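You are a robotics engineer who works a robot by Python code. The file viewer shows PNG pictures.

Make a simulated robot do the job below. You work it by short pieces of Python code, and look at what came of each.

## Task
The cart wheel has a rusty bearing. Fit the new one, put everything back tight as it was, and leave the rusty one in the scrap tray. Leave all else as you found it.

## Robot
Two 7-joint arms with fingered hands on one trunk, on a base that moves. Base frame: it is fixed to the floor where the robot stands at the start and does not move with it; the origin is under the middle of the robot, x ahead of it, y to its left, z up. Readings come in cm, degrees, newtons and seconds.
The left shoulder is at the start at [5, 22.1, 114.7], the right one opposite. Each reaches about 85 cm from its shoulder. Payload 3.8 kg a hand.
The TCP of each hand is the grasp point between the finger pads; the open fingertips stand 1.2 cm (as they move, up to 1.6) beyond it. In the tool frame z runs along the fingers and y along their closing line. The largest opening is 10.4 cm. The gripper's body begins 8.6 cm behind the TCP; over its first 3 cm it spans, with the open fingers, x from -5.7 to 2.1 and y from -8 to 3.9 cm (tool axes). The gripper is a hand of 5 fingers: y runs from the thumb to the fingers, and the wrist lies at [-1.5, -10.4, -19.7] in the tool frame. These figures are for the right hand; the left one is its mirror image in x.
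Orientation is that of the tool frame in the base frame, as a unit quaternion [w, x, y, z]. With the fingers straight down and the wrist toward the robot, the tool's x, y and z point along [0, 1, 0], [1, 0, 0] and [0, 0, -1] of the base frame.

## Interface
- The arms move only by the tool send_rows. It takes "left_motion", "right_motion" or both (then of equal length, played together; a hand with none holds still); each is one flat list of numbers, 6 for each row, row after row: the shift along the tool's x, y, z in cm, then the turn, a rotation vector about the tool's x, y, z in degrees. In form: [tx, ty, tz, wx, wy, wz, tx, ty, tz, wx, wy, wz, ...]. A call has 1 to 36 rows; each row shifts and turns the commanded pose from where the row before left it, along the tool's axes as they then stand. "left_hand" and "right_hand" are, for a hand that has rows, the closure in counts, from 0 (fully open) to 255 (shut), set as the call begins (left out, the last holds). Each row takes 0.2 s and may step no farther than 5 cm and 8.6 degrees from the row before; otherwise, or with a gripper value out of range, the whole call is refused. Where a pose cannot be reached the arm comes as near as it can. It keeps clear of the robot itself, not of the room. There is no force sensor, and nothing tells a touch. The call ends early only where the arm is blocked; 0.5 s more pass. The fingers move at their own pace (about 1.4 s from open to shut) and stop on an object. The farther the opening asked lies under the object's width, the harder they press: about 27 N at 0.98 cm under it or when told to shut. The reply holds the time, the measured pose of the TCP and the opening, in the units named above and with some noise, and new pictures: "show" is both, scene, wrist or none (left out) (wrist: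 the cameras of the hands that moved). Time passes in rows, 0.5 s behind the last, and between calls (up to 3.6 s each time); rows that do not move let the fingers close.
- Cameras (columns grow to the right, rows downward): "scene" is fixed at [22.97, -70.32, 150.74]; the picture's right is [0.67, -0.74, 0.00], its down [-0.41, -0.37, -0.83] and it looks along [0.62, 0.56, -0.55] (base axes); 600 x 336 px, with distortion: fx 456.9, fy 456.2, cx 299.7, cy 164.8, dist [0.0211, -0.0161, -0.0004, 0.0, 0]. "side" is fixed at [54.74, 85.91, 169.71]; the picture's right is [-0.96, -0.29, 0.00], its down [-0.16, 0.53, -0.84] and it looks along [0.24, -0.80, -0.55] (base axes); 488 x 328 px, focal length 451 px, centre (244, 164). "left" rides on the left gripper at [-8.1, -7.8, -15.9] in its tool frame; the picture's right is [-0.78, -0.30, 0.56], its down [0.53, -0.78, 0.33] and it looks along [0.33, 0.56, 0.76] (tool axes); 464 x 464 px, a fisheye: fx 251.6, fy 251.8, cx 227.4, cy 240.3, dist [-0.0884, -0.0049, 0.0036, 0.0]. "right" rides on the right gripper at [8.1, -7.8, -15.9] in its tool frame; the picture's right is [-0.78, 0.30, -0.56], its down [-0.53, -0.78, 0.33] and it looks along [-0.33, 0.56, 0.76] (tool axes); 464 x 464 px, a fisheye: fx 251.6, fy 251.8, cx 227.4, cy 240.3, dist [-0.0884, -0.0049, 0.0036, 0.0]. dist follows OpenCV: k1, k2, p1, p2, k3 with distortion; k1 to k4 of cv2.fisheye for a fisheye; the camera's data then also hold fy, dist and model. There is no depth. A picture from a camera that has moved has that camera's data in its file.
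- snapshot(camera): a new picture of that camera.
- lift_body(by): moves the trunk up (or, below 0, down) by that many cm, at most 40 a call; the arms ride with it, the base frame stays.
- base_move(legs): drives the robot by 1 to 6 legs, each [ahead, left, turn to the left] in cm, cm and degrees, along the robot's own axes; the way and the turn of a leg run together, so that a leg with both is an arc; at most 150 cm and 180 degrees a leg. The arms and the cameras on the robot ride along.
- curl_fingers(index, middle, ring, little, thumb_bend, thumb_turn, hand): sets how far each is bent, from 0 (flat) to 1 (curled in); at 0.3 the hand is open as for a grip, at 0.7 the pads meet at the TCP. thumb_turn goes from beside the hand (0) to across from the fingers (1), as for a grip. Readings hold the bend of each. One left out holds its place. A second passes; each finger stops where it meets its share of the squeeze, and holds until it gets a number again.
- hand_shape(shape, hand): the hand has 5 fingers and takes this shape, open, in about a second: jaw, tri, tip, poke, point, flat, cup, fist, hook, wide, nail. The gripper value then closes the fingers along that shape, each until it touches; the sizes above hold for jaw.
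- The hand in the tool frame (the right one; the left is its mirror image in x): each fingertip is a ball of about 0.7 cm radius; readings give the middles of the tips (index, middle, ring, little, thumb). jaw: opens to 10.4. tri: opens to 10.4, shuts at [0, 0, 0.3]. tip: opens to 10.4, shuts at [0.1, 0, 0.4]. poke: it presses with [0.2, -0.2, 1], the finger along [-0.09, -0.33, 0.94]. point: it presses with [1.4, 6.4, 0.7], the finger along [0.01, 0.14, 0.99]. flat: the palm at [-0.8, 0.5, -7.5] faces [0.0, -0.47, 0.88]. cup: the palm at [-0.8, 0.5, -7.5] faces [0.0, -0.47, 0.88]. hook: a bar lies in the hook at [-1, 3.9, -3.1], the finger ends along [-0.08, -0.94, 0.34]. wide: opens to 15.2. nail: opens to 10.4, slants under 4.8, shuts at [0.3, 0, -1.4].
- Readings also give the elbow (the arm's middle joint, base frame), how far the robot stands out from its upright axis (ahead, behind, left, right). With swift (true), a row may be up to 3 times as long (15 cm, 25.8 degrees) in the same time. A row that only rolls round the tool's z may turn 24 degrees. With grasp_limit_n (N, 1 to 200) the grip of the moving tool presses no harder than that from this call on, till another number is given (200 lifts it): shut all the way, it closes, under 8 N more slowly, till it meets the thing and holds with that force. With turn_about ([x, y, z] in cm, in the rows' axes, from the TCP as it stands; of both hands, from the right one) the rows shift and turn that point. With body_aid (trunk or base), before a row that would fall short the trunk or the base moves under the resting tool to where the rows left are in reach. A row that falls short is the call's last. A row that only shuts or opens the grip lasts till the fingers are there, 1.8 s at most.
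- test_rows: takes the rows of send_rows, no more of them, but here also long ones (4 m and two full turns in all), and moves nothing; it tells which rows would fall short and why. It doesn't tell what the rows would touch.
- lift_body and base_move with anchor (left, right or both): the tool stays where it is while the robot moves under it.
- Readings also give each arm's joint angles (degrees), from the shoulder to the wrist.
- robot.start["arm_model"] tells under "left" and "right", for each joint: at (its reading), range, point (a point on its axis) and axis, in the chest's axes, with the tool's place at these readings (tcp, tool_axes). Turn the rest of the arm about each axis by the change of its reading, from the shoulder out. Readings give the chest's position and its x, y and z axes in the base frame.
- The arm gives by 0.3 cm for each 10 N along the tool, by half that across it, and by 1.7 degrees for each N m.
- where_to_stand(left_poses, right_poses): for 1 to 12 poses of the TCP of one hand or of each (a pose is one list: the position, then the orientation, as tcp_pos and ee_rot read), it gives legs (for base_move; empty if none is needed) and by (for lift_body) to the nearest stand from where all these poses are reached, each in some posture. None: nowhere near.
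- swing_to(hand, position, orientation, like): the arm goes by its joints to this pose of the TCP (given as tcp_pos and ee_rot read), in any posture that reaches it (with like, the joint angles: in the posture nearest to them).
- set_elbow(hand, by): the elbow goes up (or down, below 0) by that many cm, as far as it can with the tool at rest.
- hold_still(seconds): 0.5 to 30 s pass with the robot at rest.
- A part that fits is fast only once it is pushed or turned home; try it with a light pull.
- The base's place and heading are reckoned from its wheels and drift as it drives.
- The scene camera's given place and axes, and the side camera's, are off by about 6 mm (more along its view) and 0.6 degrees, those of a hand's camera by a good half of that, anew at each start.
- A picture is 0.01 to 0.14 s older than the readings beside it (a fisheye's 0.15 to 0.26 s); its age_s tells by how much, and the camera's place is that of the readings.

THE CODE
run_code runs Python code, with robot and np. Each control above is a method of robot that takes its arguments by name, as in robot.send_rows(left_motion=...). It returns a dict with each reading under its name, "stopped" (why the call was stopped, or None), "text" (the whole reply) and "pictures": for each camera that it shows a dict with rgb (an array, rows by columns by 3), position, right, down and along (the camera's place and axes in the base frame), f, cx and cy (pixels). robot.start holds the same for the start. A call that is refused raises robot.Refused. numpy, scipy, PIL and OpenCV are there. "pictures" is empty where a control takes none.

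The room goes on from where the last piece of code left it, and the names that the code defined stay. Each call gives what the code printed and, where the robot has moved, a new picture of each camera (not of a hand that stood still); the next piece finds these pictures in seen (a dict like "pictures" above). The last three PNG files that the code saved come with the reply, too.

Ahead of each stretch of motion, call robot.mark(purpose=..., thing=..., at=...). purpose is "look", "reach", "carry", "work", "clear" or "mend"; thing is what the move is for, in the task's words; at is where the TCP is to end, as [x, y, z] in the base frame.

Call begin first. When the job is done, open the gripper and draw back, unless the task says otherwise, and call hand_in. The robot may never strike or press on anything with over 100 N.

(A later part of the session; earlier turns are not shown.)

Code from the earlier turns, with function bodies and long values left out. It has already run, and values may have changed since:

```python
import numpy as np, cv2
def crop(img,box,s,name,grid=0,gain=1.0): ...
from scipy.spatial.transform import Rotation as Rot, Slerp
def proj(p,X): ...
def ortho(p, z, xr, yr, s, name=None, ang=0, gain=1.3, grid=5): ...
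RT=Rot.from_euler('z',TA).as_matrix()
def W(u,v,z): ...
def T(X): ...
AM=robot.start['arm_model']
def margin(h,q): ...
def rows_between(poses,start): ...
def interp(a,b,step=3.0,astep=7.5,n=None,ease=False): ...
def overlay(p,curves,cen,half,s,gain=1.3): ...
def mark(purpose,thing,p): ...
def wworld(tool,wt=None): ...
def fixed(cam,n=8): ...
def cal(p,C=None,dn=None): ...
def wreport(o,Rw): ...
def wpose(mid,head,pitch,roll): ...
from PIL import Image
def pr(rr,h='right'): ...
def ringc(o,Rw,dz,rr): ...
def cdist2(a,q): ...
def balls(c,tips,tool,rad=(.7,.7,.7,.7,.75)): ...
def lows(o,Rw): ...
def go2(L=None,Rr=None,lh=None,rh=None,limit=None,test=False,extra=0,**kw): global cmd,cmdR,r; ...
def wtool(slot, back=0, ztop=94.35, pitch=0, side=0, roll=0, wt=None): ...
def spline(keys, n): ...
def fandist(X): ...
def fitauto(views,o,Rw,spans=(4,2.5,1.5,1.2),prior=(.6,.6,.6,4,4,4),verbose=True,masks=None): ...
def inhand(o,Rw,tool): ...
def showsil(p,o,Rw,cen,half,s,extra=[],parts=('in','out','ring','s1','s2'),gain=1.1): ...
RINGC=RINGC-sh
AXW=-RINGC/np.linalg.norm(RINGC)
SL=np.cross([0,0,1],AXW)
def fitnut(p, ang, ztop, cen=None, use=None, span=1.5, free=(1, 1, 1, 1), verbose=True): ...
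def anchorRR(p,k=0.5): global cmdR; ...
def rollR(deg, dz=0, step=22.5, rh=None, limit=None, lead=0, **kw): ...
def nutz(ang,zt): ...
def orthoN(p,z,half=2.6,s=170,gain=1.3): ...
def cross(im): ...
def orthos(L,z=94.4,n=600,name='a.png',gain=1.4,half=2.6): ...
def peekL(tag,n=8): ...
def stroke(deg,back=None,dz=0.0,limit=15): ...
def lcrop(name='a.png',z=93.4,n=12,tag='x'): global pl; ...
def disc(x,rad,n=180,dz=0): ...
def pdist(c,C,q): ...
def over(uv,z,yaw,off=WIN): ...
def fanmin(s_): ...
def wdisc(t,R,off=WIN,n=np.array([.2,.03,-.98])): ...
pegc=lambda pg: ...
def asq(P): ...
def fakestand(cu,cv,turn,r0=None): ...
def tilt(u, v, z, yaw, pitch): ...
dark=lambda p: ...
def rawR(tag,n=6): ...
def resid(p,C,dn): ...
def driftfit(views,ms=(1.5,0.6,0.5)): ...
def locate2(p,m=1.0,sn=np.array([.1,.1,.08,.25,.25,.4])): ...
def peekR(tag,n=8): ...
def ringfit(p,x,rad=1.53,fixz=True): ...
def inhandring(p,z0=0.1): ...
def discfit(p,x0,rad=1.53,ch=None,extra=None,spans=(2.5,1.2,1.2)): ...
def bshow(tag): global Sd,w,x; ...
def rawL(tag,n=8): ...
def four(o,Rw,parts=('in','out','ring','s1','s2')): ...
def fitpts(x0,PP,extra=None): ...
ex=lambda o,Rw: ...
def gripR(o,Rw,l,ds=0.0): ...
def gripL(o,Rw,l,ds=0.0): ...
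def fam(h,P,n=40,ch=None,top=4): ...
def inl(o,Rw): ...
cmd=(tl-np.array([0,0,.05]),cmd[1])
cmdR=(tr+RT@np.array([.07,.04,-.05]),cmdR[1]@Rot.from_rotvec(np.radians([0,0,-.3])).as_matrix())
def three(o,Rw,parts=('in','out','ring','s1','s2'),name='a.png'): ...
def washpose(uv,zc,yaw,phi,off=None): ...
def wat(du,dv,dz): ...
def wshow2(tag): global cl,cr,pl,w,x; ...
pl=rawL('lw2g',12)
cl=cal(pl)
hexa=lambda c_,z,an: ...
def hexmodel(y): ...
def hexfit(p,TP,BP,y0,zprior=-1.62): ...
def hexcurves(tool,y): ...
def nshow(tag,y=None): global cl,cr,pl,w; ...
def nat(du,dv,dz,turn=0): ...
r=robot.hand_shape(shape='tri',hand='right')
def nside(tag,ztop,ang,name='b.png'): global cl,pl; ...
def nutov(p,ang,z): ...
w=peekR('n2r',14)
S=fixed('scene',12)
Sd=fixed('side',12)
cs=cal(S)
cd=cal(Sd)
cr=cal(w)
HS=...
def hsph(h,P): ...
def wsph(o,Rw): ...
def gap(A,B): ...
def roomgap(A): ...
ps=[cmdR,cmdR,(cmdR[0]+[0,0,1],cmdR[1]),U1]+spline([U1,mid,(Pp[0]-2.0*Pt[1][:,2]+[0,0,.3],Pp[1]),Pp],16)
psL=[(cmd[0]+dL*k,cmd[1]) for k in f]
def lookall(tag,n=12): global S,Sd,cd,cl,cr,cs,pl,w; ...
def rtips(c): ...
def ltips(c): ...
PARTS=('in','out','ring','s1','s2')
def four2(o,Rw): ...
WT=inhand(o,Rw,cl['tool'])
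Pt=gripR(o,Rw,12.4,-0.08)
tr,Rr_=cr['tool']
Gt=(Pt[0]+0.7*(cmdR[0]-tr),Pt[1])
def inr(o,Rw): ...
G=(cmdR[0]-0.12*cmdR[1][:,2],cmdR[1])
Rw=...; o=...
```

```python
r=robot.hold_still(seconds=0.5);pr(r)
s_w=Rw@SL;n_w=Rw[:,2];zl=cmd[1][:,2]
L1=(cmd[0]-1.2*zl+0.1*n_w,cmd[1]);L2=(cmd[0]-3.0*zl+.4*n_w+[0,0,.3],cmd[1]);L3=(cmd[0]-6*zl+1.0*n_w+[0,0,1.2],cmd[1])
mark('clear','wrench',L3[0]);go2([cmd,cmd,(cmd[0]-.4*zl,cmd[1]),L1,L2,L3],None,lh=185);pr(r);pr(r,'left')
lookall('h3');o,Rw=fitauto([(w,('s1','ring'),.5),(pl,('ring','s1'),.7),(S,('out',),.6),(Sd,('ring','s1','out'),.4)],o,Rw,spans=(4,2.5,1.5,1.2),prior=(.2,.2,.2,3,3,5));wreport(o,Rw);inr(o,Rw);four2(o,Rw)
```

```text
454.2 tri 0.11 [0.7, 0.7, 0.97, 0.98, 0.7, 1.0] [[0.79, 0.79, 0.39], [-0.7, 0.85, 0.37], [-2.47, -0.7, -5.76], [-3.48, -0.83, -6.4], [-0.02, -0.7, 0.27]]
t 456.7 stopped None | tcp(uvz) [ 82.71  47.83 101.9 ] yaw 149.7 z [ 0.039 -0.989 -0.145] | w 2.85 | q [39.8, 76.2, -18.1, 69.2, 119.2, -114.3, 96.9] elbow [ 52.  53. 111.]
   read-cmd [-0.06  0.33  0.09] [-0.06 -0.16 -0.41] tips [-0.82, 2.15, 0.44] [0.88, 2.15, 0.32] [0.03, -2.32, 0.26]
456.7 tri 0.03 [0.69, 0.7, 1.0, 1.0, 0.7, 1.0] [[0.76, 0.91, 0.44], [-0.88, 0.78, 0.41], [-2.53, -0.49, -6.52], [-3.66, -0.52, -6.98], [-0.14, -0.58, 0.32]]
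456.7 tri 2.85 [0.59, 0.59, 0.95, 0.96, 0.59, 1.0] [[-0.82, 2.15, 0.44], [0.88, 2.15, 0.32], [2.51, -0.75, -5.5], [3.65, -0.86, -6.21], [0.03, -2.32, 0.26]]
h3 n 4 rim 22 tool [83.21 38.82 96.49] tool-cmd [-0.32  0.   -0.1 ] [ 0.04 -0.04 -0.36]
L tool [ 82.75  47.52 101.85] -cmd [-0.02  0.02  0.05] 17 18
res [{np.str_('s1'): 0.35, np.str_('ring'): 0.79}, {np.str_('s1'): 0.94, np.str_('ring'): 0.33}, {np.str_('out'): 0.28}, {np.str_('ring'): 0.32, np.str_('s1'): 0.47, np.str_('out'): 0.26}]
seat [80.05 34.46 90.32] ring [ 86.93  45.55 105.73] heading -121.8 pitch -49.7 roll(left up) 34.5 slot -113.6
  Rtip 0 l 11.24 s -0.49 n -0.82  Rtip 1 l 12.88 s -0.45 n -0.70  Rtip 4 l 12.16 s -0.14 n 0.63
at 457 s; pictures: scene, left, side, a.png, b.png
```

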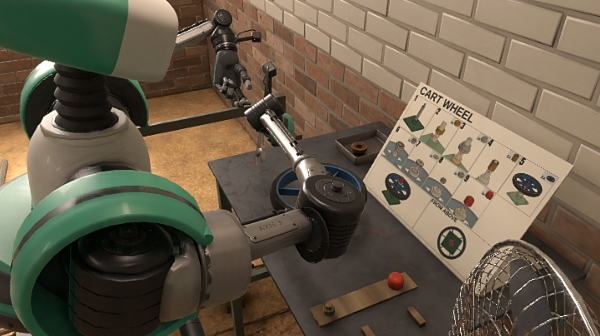

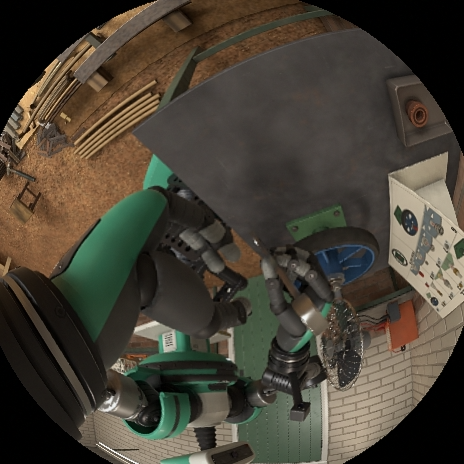

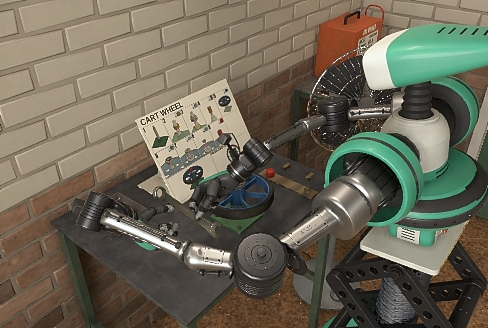

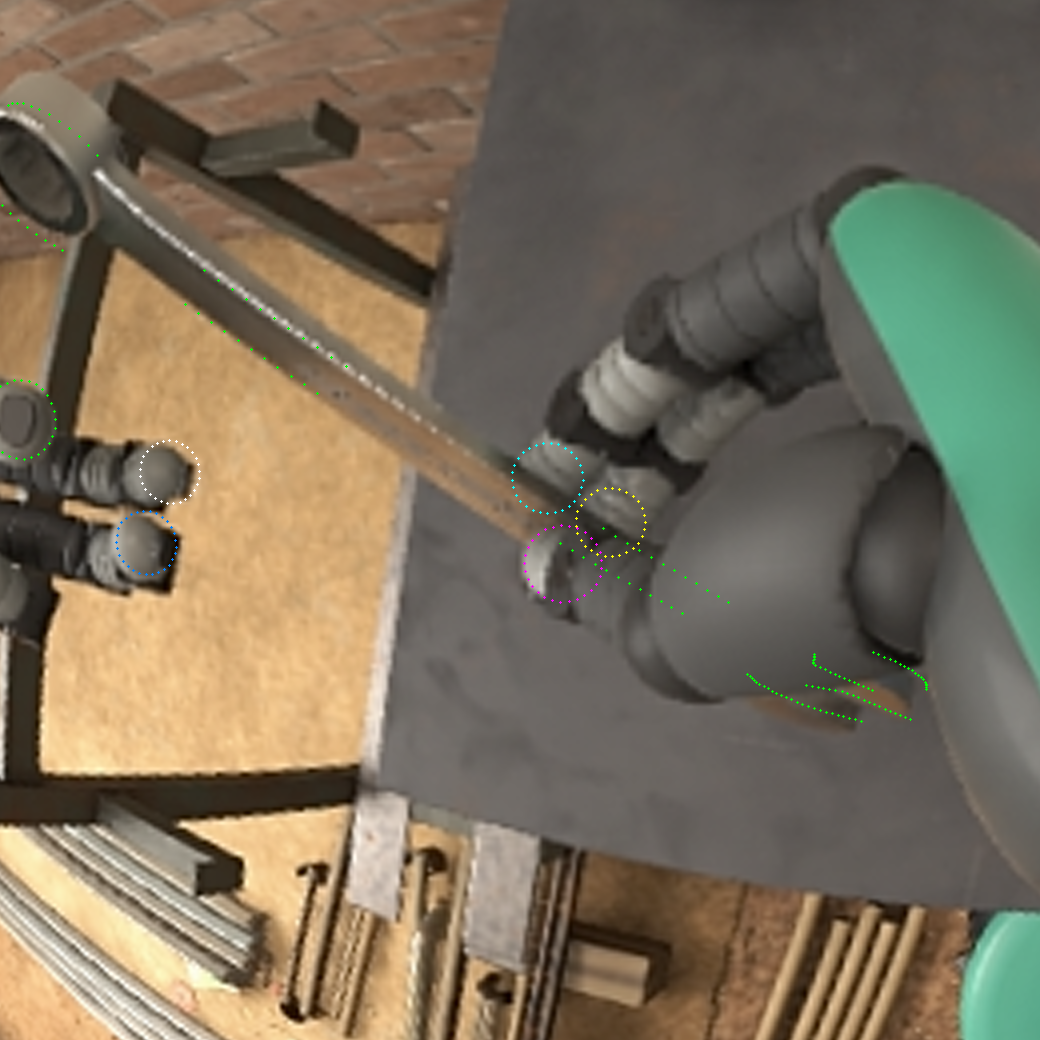

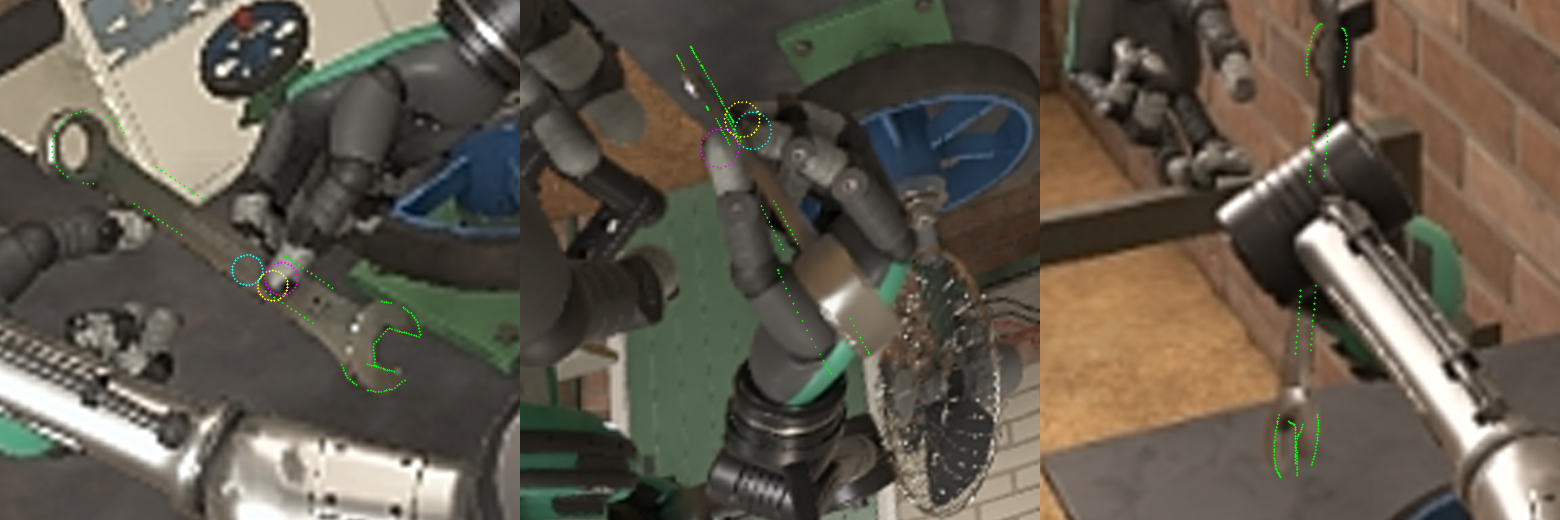

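```python
def uncrop(c,cen,half,s,q):
    u_=proj(c,cen)[0];return np.array([int(u_[0]-half),int(u_[1]-half)])+(np.array(q)-(s-1)/2)/s
m_=o+Rw@(RINGC+11*AXW)
qR=uncrop(cr,m_,130,4,(40,175));qL=uncrop(cl,o+Rw@(RINGC+3*AXW),90,4*520/720,(326,297));qD=uncrop(cd,m_,48,7*520/672,(68,146));qJ=uncrop(cd,m_,48,7*520/672,(372,349));qS=uncrop(cs,m_,53,6*520/636,(1290-1040,425))
PP=[(cr,RINGC+[0,0,.12],qR,1),(cl,RINGC+[0,0,-.4],qL,1),(cd,RINGC+[0,0,.12],qD,1.5),(cd,[-1.15,0,0],qJ,1.5),(cs,[-1.15,0,-.3],qS,.5)]
aT=RT.T@Rw@AXW;x=fitpts([*T(o+Rw@(RINGC+10.3*AXW+[0,0,-.4])),np.degrees(np.arctan2(aT[1],aT[0])),np.degrees(np.arcsin(aT[2])),55],PP,lambda o,Rw:[((Rw.T@(cr['tool'][0]+cr['tool'][1]@[0,.1,.37]-o))[2]+.4)*10,(RT.T@Rw@SL)[2]*5-2.6])
o,Rw=wpose(W(*x[:3]),*x[3:]);o,Rw=fitauto([(w,('s1','ring','hole'),.4),(pl,('ring',),.7),(S,('out',),.6),(Sd,('ring','s1','out'),.4)],o,Rw,spans=(3,2,1.5,1.2),prior=(.2,.2,.2,2,2,8));wreport(o,Rw);inr(o,Rw);four2(o,Rw);WR=inhand(o,Rw,cr['tool'])
```

```text
[  83.97   40.14   97.77 -125.8   -48.37   63.11] [-0.1 -0.4  0.  -0.1  3.2  0.9 -0.5 -0.3 -0.3 -0.9 -0.1  0.4]
res [{np.str_('s1'): 0.34, np.str_('hole'): 0.46, np.str_('ring'): 0.44}, {np.str_('ring'): 0.51}, {np.str_('out'): 0.21}, {np.str_('ring'): 0.33, np.str_('s1'): 0.38, np.str_('out'): 0.38}]
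seat [79.53 34.9  90.85] ring [ 87.62  46.01 105.63] heading -126.1 pitch -47.1 roll(left up) 37.4 slot -118.7
  Rtip 0 l 11.59 s -0.39 n -0.94  Rtip 1 l 13.24 s -0.37 n -0.94  Rtip 4 l 12.60 s 0.07 n 0.41
in hand: grip l 12.37 at [ 0.   -0.16  0.29] axis [-0.997 -0.075 -0.01 ] n [ 0.071 -0.967  0.247]
at 457 s; pictures: a.png, b.png
```

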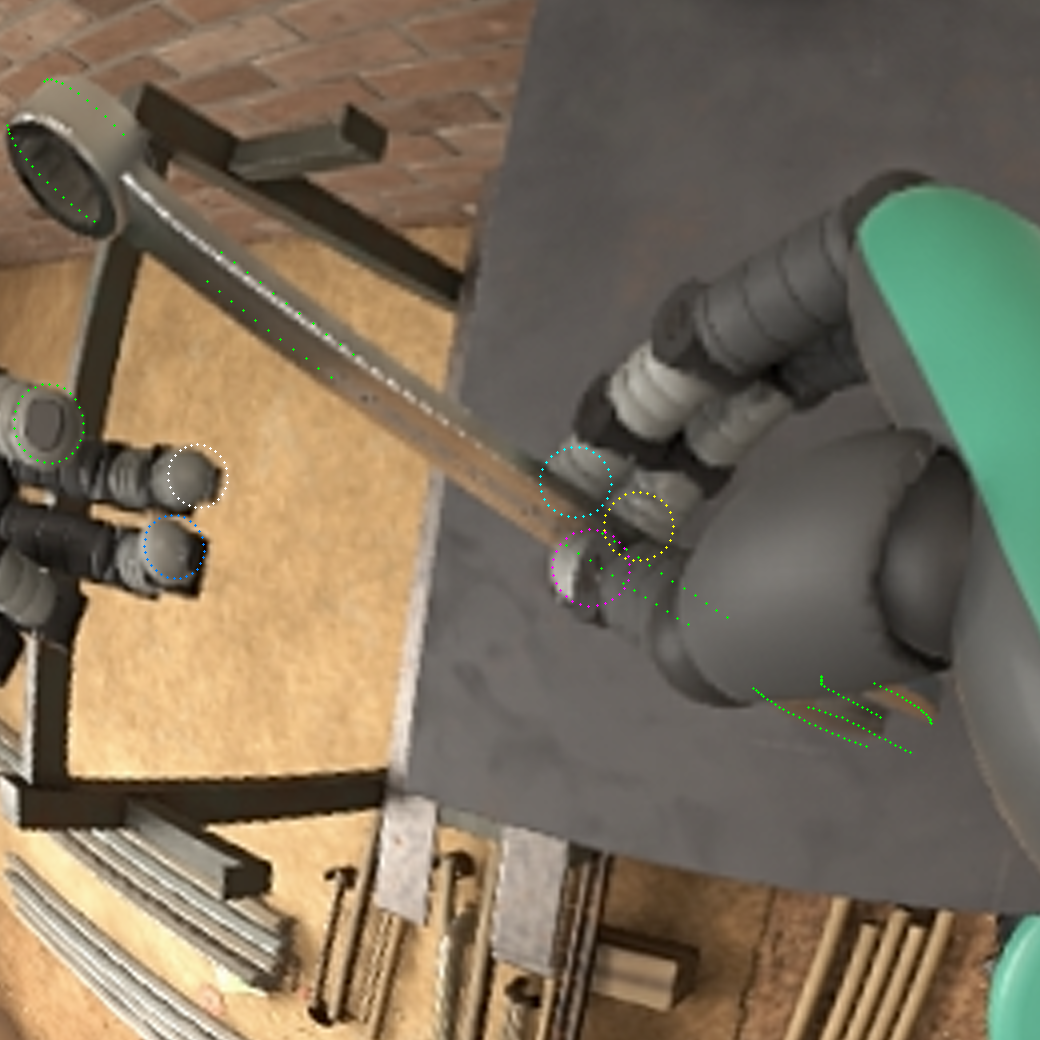

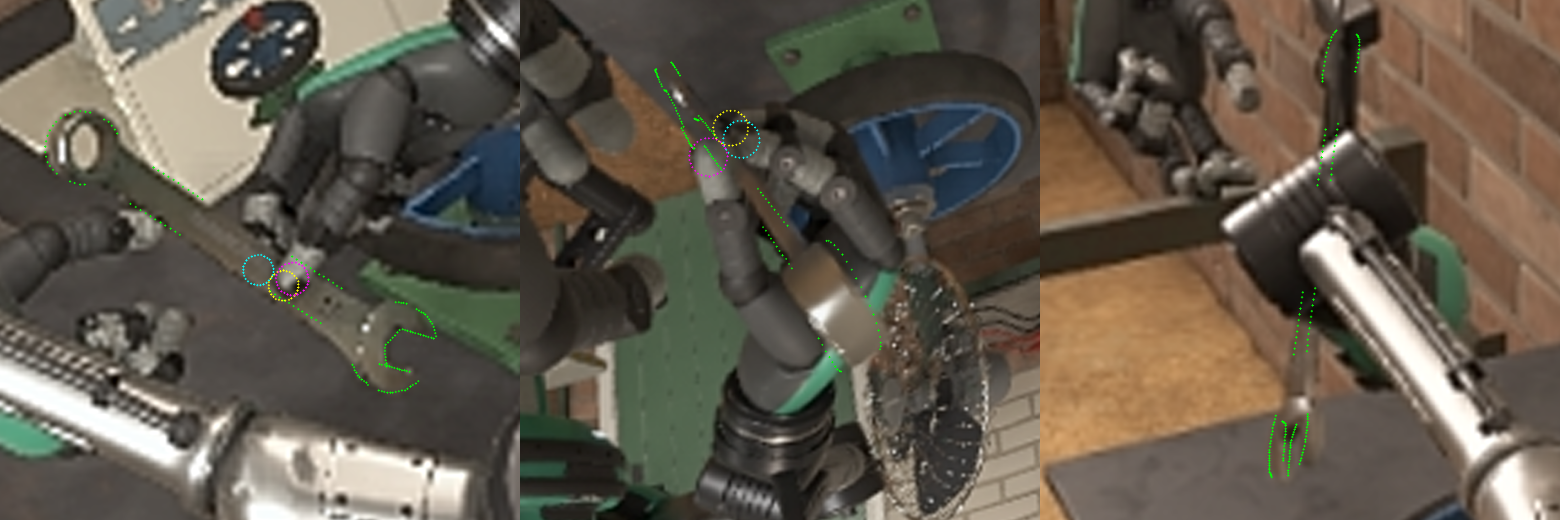

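```python
m_=o+Rw@(RINGC+11*AXW);uc=lambda L:[uncrop(cr,m_,130,4,q) for q in L]
hi=uc([(20,137),(45,131),(75,150),(100,181),(114,215),(100,231),(66,213),(36,180)]);ho=uc([(8,128),(25,115),(55,118),(105,240),(60,221),(22,176)]);hb=uc([(50,78),(80,78),(110,100),(135,130),(145,160)])
ex=lambda o,Rw:np.r_[[cdist2(proj(cr,ringc(o,Rw,.12,1.2)),q)*.3 for q in hi],[cdist2(proj(cr,ringc(o,Rw,.12,1.53)),q) for q in ho],[cdist2(proj(cr,ringc(o,Rw,-.92,1.53)),q) for q in hb],((Rw.T@(cr['tool'][0]+cr['tool'][1]@[0,.1,.37]-o))[2]+.4)*10]
x=fitpts([*x[:5],48],[(cl,RINGC+[0,0,-.4],qL,.3)]+PP[2:],ex);o,Rw=wpose(W(*x[:3]),*x[3:])
o,Rw=fitauto([(w,('ring',),.3),(pl,('ring',),.7),(S,('out',),.6),(Sd,('ring','s1','out'),.4)],o,Rw,spans=(1.5,1.2),prior=(.1,.1,.1,1,1,2));wreport(o,Rw);inr(o,Rw);four2(o,Rw);WR=inhand(o,Rw,cr['tool'])
```

```text
[  83.99   40.41   97.79 -125.54  -48.02   47.62] [-0.3 -0.4  2.   1.1 -0.9 -0.4 -0.6 -1.3  0.1  0.2  0.  -0.1 -0.7 -0.6
  0.2  0.3  0.1  0.7 -0.8 -0.8 -0.1  0.4 -0.5 -0.4  0.2  0.2  1.1 -0.3]
res [{np.str_('ring'): 0.17}, {np.str_('ring'): 0.65}, {np.str_('out'): 0.28}, {np.str_('ring'): 0.32, np.str_('s1'): 0.16, np.str_('out'): 0.38}]
seat [79.97 34.69 90.71] ring [ 87.6   45.9  105.66] heading -124.2 pitch -47.8 roll(left up) 29.5 slot -112.7
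  Rtip 0 l 11.58 s -0.14 n -0.74  Rtip 1 l 13.22 s -0.14 n -0.70  Rtip 4 l 12.55 s -0.11 n 0.70
in hand: grip l 12.31 at [0.   0.13 0.25] axis [-0.999 -0.051 -0.015] n [ 0.052 -0.997 -0.056]
at 457 s; pictures: a.png, b.png
```

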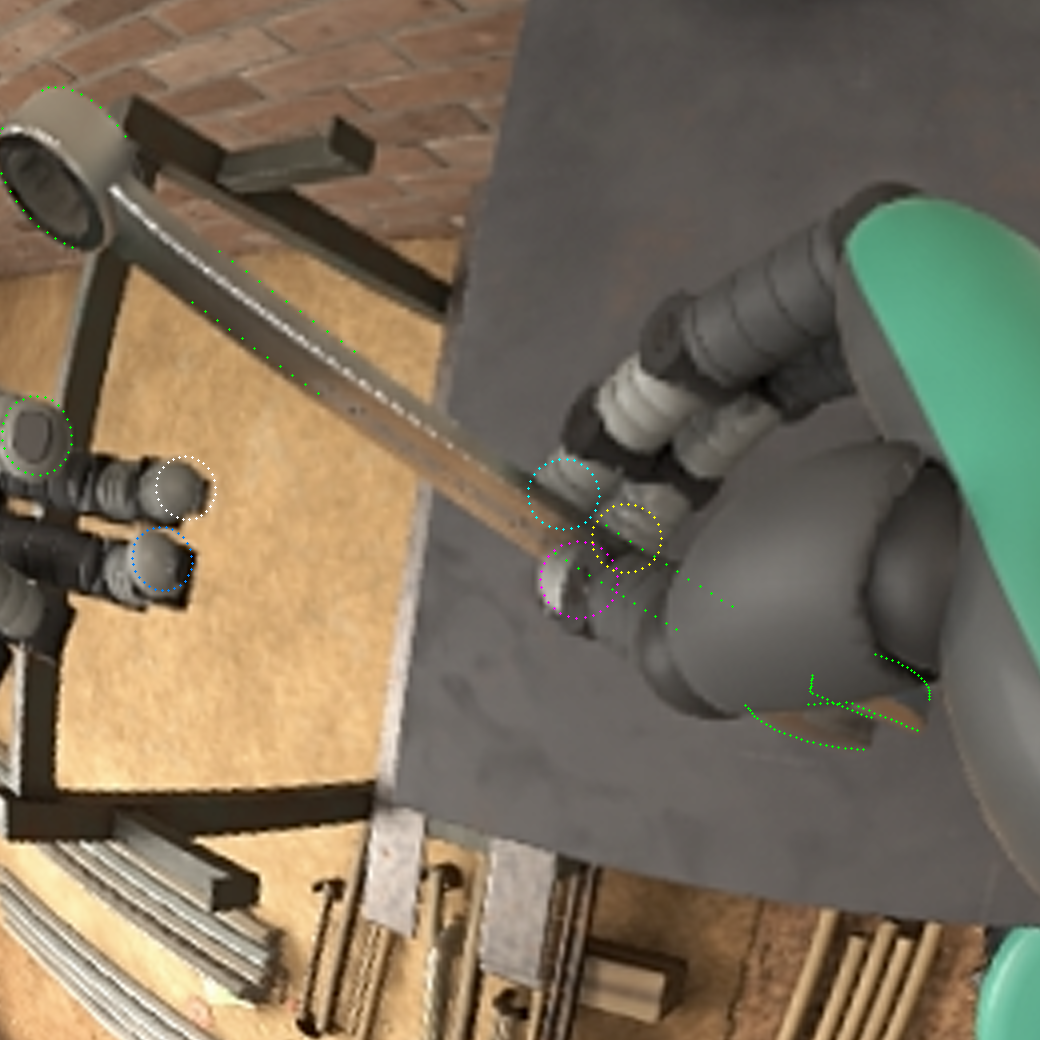

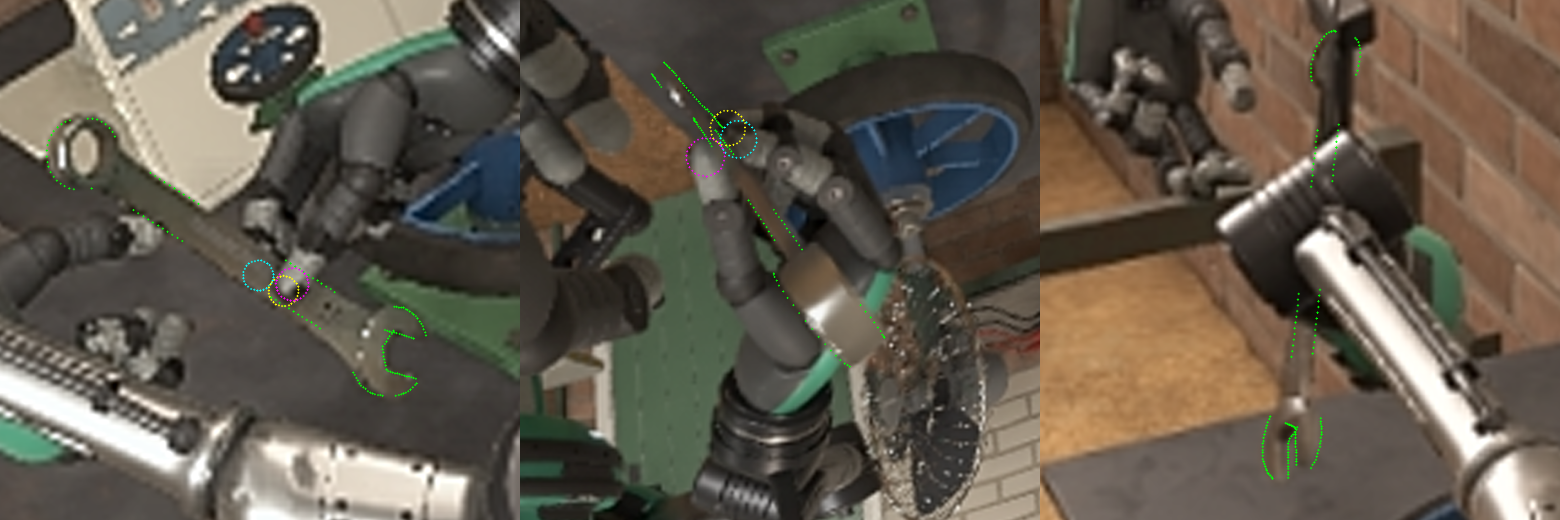

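```python
import inspect
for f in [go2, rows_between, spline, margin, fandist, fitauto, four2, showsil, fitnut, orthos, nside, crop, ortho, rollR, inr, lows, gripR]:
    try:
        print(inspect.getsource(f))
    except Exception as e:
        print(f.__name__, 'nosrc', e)
print(AM['right']['lo'],AM['right']['hi']);print(AM['left']['lo'],AM['left']['hi'])
print(HS)
print(WR)
from PIL import Image
S=fixed('scene',8);Sd=fixed('side',8)
Image.fromarray(S['rgb'].astype(np.uint8)).resize((1200,672),Image.LANCZOS).save('a.png')
Image.fromarray(Sd['rgb'].astype(np.uint8)).resize((976,656),Image.LANCZOS).save('b.png')
```

```text
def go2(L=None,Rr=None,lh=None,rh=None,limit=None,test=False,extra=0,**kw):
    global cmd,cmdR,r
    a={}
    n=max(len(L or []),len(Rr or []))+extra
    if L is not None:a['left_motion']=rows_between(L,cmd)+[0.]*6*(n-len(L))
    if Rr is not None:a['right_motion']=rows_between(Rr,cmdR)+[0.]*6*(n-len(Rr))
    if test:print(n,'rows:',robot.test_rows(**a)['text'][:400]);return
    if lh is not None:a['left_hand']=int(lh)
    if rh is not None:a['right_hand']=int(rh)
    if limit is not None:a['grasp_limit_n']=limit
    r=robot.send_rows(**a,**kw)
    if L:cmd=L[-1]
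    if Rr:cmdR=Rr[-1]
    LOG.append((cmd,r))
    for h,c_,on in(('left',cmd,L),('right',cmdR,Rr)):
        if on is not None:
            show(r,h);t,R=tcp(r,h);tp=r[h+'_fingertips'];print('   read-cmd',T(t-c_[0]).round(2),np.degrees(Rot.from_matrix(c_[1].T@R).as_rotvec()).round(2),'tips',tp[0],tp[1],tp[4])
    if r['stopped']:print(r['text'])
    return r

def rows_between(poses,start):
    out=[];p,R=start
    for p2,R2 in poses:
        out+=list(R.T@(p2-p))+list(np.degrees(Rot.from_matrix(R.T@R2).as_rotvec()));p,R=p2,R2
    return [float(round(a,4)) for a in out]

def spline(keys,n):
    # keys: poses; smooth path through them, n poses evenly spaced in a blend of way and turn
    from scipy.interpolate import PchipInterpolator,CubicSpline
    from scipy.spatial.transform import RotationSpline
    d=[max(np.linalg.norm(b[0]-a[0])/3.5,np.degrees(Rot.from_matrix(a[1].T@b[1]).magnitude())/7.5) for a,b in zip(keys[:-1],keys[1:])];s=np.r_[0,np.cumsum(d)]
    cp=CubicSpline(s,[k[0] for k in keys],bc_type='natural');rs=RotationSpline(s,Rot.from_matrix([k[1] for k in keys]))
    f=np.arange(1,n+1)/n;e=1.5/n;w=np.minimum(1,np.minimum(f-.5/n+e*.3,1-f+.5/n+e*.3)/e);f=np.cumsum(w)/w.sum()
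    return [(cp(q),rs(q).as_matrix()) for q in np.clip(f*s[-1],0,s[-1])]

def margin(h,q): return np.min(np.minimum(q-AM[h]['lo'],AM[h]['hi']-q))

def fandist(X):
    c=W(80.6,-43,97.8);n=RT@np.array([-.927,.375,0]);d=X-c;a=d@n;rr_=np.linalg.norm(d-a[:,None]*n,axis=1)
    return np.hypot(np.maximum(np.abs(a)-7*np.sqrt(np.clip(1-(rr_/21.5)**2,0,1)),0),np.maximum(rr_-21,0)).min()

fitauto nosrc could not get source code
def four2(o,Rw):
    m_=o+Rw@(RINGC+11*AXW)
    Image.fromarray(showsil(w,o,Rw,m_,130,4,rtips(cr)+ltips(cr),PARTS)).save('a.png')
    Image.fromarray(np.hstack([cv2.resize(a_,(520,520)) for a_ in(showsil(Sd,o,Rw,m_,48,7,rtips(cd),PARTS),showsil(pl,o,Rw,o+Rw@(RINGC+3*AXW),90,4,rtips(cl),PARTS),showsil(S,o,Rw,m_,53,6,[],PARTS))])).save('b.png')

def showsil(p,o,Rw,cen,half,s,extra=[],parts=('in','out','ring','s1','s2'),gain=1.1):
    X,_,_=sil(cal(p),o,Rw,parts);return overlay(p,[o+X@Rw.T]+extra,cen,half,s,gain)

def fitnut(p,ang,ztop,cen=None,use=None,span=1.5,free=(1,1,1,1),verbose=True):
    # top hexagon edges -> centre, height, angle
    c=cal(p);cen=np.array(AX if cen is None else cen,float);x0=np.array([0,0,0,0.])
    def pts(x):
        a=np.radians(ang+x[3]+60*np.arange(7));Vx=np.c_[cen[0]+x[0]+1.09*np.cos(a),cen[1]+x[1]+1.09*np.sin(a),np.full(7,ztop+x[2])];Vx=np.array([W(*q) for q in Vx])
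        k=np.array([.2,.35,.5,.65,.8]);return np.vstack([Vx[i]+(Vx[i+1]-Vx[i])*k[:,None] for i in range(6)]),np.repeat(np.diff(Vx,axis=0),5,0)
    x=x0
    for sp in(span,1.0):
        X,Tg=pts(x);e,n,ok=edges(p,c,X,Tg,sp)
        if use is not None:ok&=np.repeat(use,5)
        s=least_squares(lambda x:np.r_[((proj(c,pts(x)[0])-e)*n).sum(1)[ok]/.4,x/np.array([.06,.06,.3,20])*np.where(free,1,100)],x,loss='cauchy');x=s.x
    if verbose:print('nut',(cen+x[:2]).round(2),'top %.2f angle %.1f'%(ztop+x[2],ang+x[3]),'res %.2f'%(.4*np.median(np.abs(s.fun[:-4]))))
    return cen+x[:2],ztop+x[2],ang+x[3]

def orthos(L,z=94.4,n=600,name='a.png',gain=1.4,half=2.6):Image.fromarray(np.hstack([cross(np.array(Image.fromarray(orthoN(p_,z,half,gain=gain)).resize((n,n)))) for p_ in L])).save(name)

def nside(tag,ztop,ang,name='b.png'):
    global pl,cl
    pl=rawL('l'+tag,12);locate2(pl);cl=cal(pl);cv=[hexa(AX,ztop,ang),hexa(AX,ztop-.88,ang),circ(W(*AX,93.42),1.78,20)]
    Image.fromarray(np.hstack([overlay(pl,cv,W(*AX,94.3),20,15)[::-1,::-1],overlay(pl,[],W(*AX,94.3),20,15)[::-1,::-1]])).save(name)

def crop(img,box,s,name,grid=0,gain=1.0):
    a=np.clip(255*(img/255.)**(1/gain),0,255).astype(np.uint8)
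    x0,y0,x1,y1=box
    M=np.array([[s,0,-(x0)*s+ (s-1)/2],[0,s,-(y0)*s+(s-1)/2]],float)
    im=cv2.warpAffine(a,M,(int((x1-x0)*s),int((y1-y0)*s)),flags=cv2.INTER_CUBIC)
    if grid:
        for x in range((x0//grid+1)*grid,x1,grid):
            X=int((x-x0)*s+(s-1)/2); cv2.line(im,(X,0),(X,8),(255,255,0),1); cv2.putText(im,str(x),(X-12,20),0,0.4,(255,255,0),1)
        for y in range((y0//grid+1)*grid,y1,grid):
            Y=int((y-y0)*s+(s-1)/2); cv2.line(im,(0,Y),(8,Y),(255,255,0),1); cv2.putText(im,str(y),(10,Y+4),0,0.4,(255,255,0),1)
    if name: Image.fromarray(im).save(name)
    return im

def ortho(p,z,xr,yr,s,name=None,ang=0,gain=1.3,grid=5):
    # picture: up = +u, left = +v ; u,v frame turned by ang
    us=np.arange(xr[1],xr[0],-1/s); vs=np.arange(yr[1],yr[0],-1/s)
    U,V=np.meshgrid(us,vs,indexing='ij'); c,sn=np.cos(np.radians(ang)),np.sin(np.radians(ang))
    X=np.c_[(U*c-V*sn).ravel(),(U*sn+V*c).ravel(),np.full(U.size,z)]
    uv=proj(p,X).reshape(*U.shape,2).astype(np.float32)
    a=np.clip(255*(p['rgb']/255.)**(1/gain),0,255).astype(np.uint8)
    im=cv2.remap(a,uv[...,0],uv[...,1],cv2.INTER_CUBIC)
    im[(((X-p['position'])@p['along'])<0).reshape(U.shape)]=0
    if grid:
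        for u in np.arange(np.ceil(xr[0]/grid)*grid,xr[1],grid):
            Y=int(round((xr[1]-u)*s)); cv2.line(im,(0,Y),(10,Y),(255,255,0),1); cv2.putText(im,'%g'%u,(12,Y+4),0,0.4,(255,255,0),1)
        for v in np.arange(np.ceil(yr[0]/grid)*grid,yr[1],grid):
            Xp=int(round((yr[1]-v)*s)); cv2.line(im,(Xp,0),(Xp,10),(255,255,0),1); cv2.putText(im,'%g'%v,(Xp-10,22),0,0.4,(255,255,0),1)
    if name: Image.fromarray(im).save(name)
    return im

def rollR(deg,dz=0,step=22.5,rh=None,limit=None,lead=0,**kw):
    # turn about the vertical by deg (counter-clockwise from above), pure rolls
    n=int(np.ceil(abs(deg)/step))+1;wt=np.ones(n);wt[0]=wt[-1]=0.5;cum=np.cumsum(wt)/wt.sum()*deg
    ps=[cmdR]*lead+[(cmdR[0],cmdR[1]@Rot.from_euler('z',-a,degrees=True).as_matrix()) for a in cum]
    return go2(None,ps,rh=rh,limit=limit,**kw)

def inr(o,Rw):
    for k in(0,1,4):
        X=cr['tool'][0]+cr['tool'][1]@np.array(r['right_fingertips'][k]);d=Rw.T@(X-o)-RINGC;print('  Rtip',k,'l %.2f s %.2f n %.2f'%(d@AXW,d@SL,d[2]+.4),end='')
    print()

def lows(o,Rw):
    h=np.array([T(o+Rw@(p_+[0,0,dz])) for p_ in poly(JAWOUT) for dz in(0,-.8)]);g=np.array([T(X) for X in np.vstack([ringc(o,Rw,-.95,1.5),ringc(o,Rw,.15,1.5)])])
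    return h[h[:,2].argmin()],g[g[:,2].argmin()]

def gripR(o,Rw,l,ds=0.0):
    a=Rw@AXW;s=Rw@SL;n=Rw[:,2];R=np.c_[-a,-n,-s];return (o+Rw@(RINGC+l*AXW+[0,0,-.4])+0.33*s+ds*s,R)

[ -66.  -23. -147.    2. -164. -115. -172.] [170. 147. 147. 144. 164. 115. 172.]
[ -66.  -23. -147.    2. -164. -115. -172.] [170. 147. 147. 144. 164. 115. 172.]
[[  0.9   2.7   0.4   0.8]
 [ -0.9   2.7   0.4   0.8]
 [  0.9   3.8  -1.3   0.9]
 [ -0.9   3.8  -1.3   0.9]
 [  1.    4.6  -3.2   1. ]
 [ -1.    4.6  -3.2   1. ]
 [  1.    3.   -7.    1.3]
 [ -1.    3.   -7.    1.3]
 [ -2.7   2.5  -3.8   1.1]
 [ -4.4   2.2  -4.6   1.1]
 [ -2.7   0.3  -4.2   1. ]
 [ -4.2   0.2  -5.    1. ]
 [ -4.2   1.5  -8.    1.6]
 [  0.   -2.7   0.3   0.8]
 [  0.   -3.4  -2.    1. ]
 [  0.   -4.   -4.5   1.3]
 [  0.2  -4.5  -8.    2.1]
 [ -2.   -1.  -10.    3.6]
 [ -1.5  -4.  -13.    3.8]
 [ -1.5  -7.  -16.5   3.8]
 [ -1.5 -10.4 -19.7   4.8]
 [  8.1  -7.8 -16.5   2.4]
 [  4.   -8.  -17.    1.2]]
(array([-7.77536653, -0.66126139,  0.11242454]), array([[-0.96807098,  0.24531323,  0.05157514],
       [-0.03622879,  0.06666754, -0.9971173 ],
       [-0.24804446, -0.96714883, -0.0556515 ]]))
at 457 s; pictures: a.png, b.png
```

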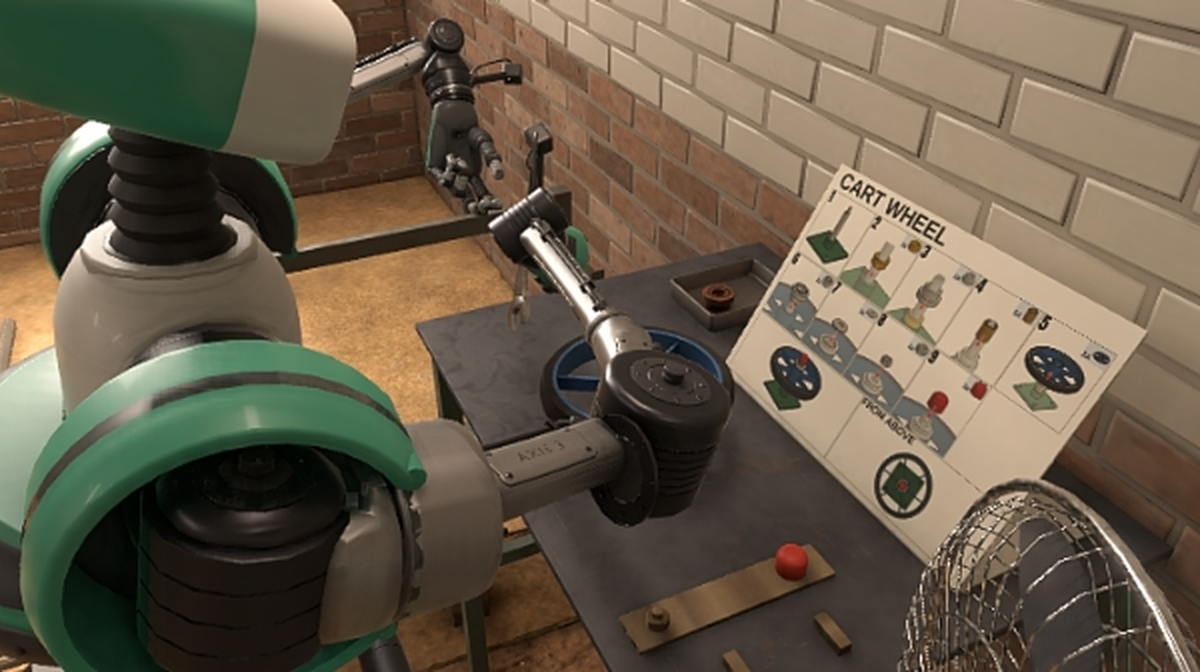

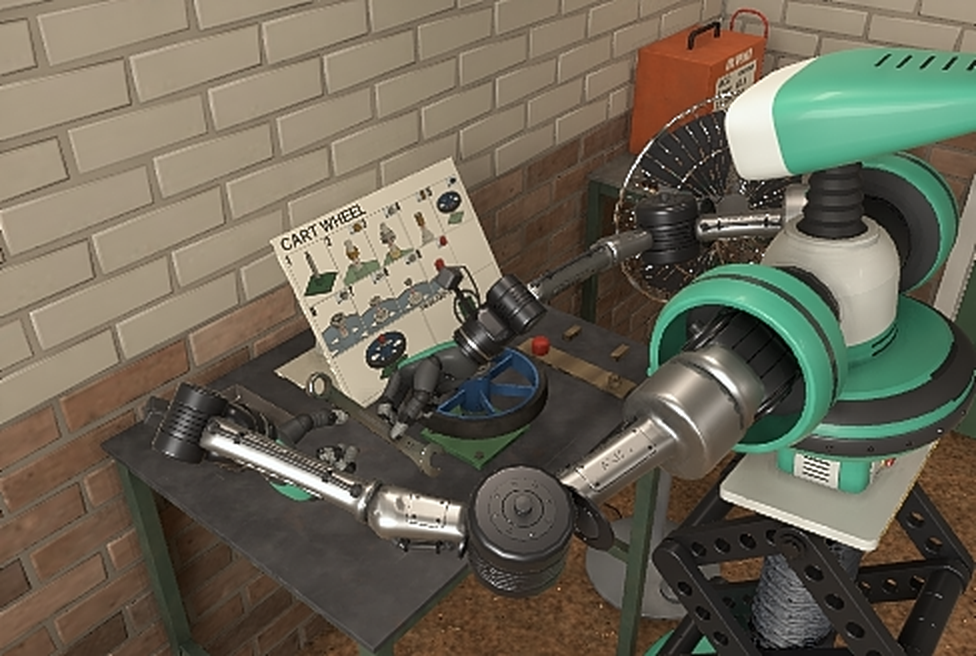

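```python
print(WT)
for sl_ in (113.5,95,75):
    P=wtool(sl_,0,94.35,0,wt=WR)
    print(sl_,T(P[0]).round(2),(RT.T@P[1]).T.round(2))
    print(roomgap(hsph('right',P)))
    fam('right',P,n=16,top=2)
lookall('h1')
o_,Rw_=wworld(cr['tool'],WR);wreport(o_,Rw_)
Image.fromarray(np.hstack([cv2.resize(w['rgb'].astype(np.uint8),(800,800),interpolation=cv2.INTER_CUBIC),cv2.resize(pl['rgb'].astype(np.uint8),(800,800),interpolation=cv2.INTER_CUBIC)])).save('a.png')
```

```text
(array([2.1604689 , 8.33930864, 7.66326044]), array([[ 0.18870725, -0.07767061,  0.97895702],
       [ 0.57431905, -0.79988878, -0.17417109],
       [ 0.79658471,  0.59510102, -0.1063371 ]]))
113.5 [88.75  9.55 94.1 ] [[ 0.16 -0.99  0.05]
 [-0.05 -0.06 -1.  ]
 [ 0.99  0.16 -0.06]]
[-1.0, 2.6, 8.4, 18.6]
right 4 solutions
  m 27 [ 103.   11. -112.  117.   36.  -83.  -72.] el [ 75. -22. 117.] wr [ 70.   9. 106.] fan 14.2
  m 0 [ 32.   5. -59. 117. 164.  95.  46.] el [ 60. -19.  90.] wr [ 70.   9. 106.] fan 24.1
95 [86.24  9.6  94.1 ] [[-0.16 -0.99  0.05]
 [-0.06 -0.04 -1.  ]
 [ 0.99 -0.16 -0.06]]
[-1.0, 2.6, 8.4, 20.8]
right 5 solutions
  m 19 [ 109.   -4. -114.  108.   53.  -93.  -54.] el [ 75. -14. 120.] wr [ 68.  15. 106.] fan 20.7
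  m 0 [ 44.  -1. -71. 108. 164. 113.  70.] el [ 64. -16.  93.] wr [ 68.  15. 106.] fan 22.9
  m 0 [ 139.  -23. -129.  108.   77.  -65.  -40.] el [ 67.  -5. 132.] wr [ 68.  15. 106.] fan 35.5
75 [83.7  10.54 94.1 ] [[-0.49 -0.87  0.05]
 [-0.07 -0.02 -1.  ]
 [ 0.87 -0.49 -0.06]]
[-1.0, 2.6, 8.4, 22.8]
right 6 solutions
  m 7 [ 107.  -16. -113.   92.   66. -103.  -43.] el [ 73.  -8. 119.] wr [ 68.  22. 106.] fan 25.5
  m 0 [ 121.  -23. -121.   92.   81.  -90.  -40.] el [ 70.  -5. 125.] wr [ 68.  22. 106.] fan 31.3
h1 n 4 rim 22 tool [83.2  38.81 96.49] tool-cmd [-0.33 -0.01 -0.09] [ 0.05 -0.04 -0.38]
L tool [ 82.75  47.52 101.85] -cmd [-0.02  0.02  0.05] 17 18
seat [79.97 34.68 90.71] ring [ 87.59  45.9  105.66] heading -124.2 pitch -47.8 roll(left up) 29.5 slot -112.6
at 457 s; pictures: a.png
```

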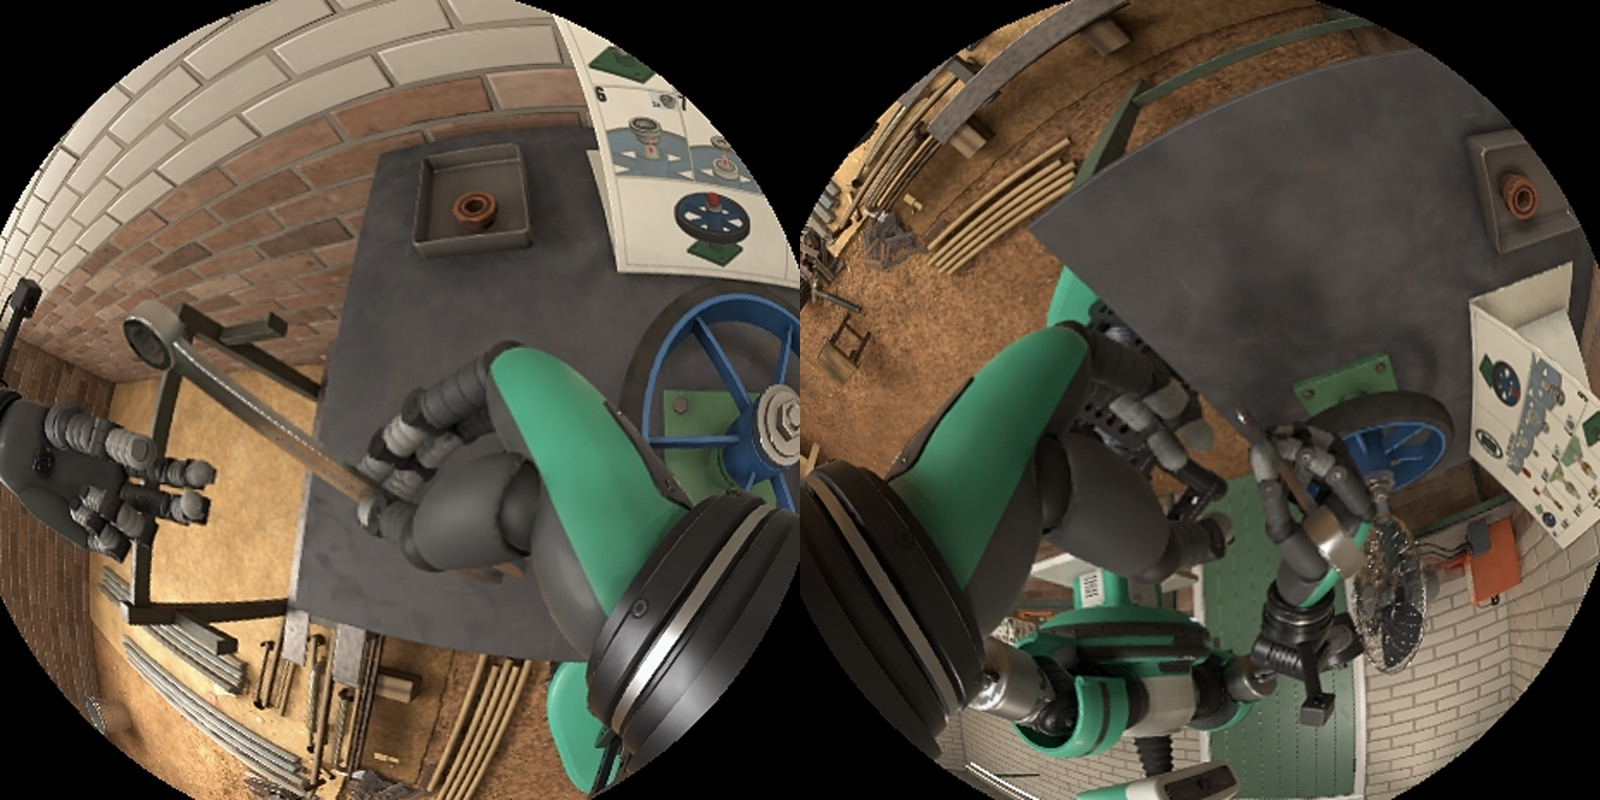

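```python
t_,R_=cr['tool']
def tl(x,y,z): return t_+R_@np.array([x,y,z],float)
def toolplane(p,c,x,name=None,s=40,yr=(-7,7),zr=(-13,2),gain=1.6):
    zs=np.arange(zr[0],zr[1],1/s);ys=np.arange(yr[0],yr[1],1/s);Z,Y=np.meshgrid(zs,ys)
    X=t_+np.c_[np.full(Z.size,x),Y.ravel(),Z.ravel()]@R_.T
    uv=proj(c,X).reshape(*Z.shape,2).astype(np.float32)
    a=np.clip(255*(p['rgb']/255.)**(1/gain),0,255).astype(np.uint8);im=cv2.remap(a,uv[...,0],uv[...,1],cv2.INTER_CUBIC)
    for y in range(yr[0],yr[1]):
        Yp=int((y-yr[0])*s);cv2.putText(im,str(y),(2,Yp+4),0,.4,(255,255,0),1)
        for z in range(zr[0],zr[1]):cv2.circle(im,(int((z-zr[0])*s),Yp),1,(255,255,0),-1)
    for z in range(zr[0],zr[1]):cv2.putText(im,str(z),(int((z-zr[0])*s)-6,12),0,.4,(255,255,0),1)
    return im
for c in(cr,cl,cd,cs):print((R_.T@(c['position']-t_)).round(1))
Image.fromarray(np.hstack([toolplane(w,cr,0.9),toolplane(pl,cl,0.9),toolplane(Sd,cd,0.9)])).save('a.png')
Image.fromarray(overlay(pl,[np.array([tl(x,y,z) for z in np.linspace(-9,0,10)]) for x in (0.9,) for y in(3,4,5)],tl(0,0,-4),70,7,1.5)).save('b.png')
```

```text
[  8.   -7.6 -16. ]
[26.   2.1 11.3]
[ 68.2 -88.9  27.8]
[-21.7 -52.5 -99.3]
at 457 s; pictures: a.png, b.png
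```

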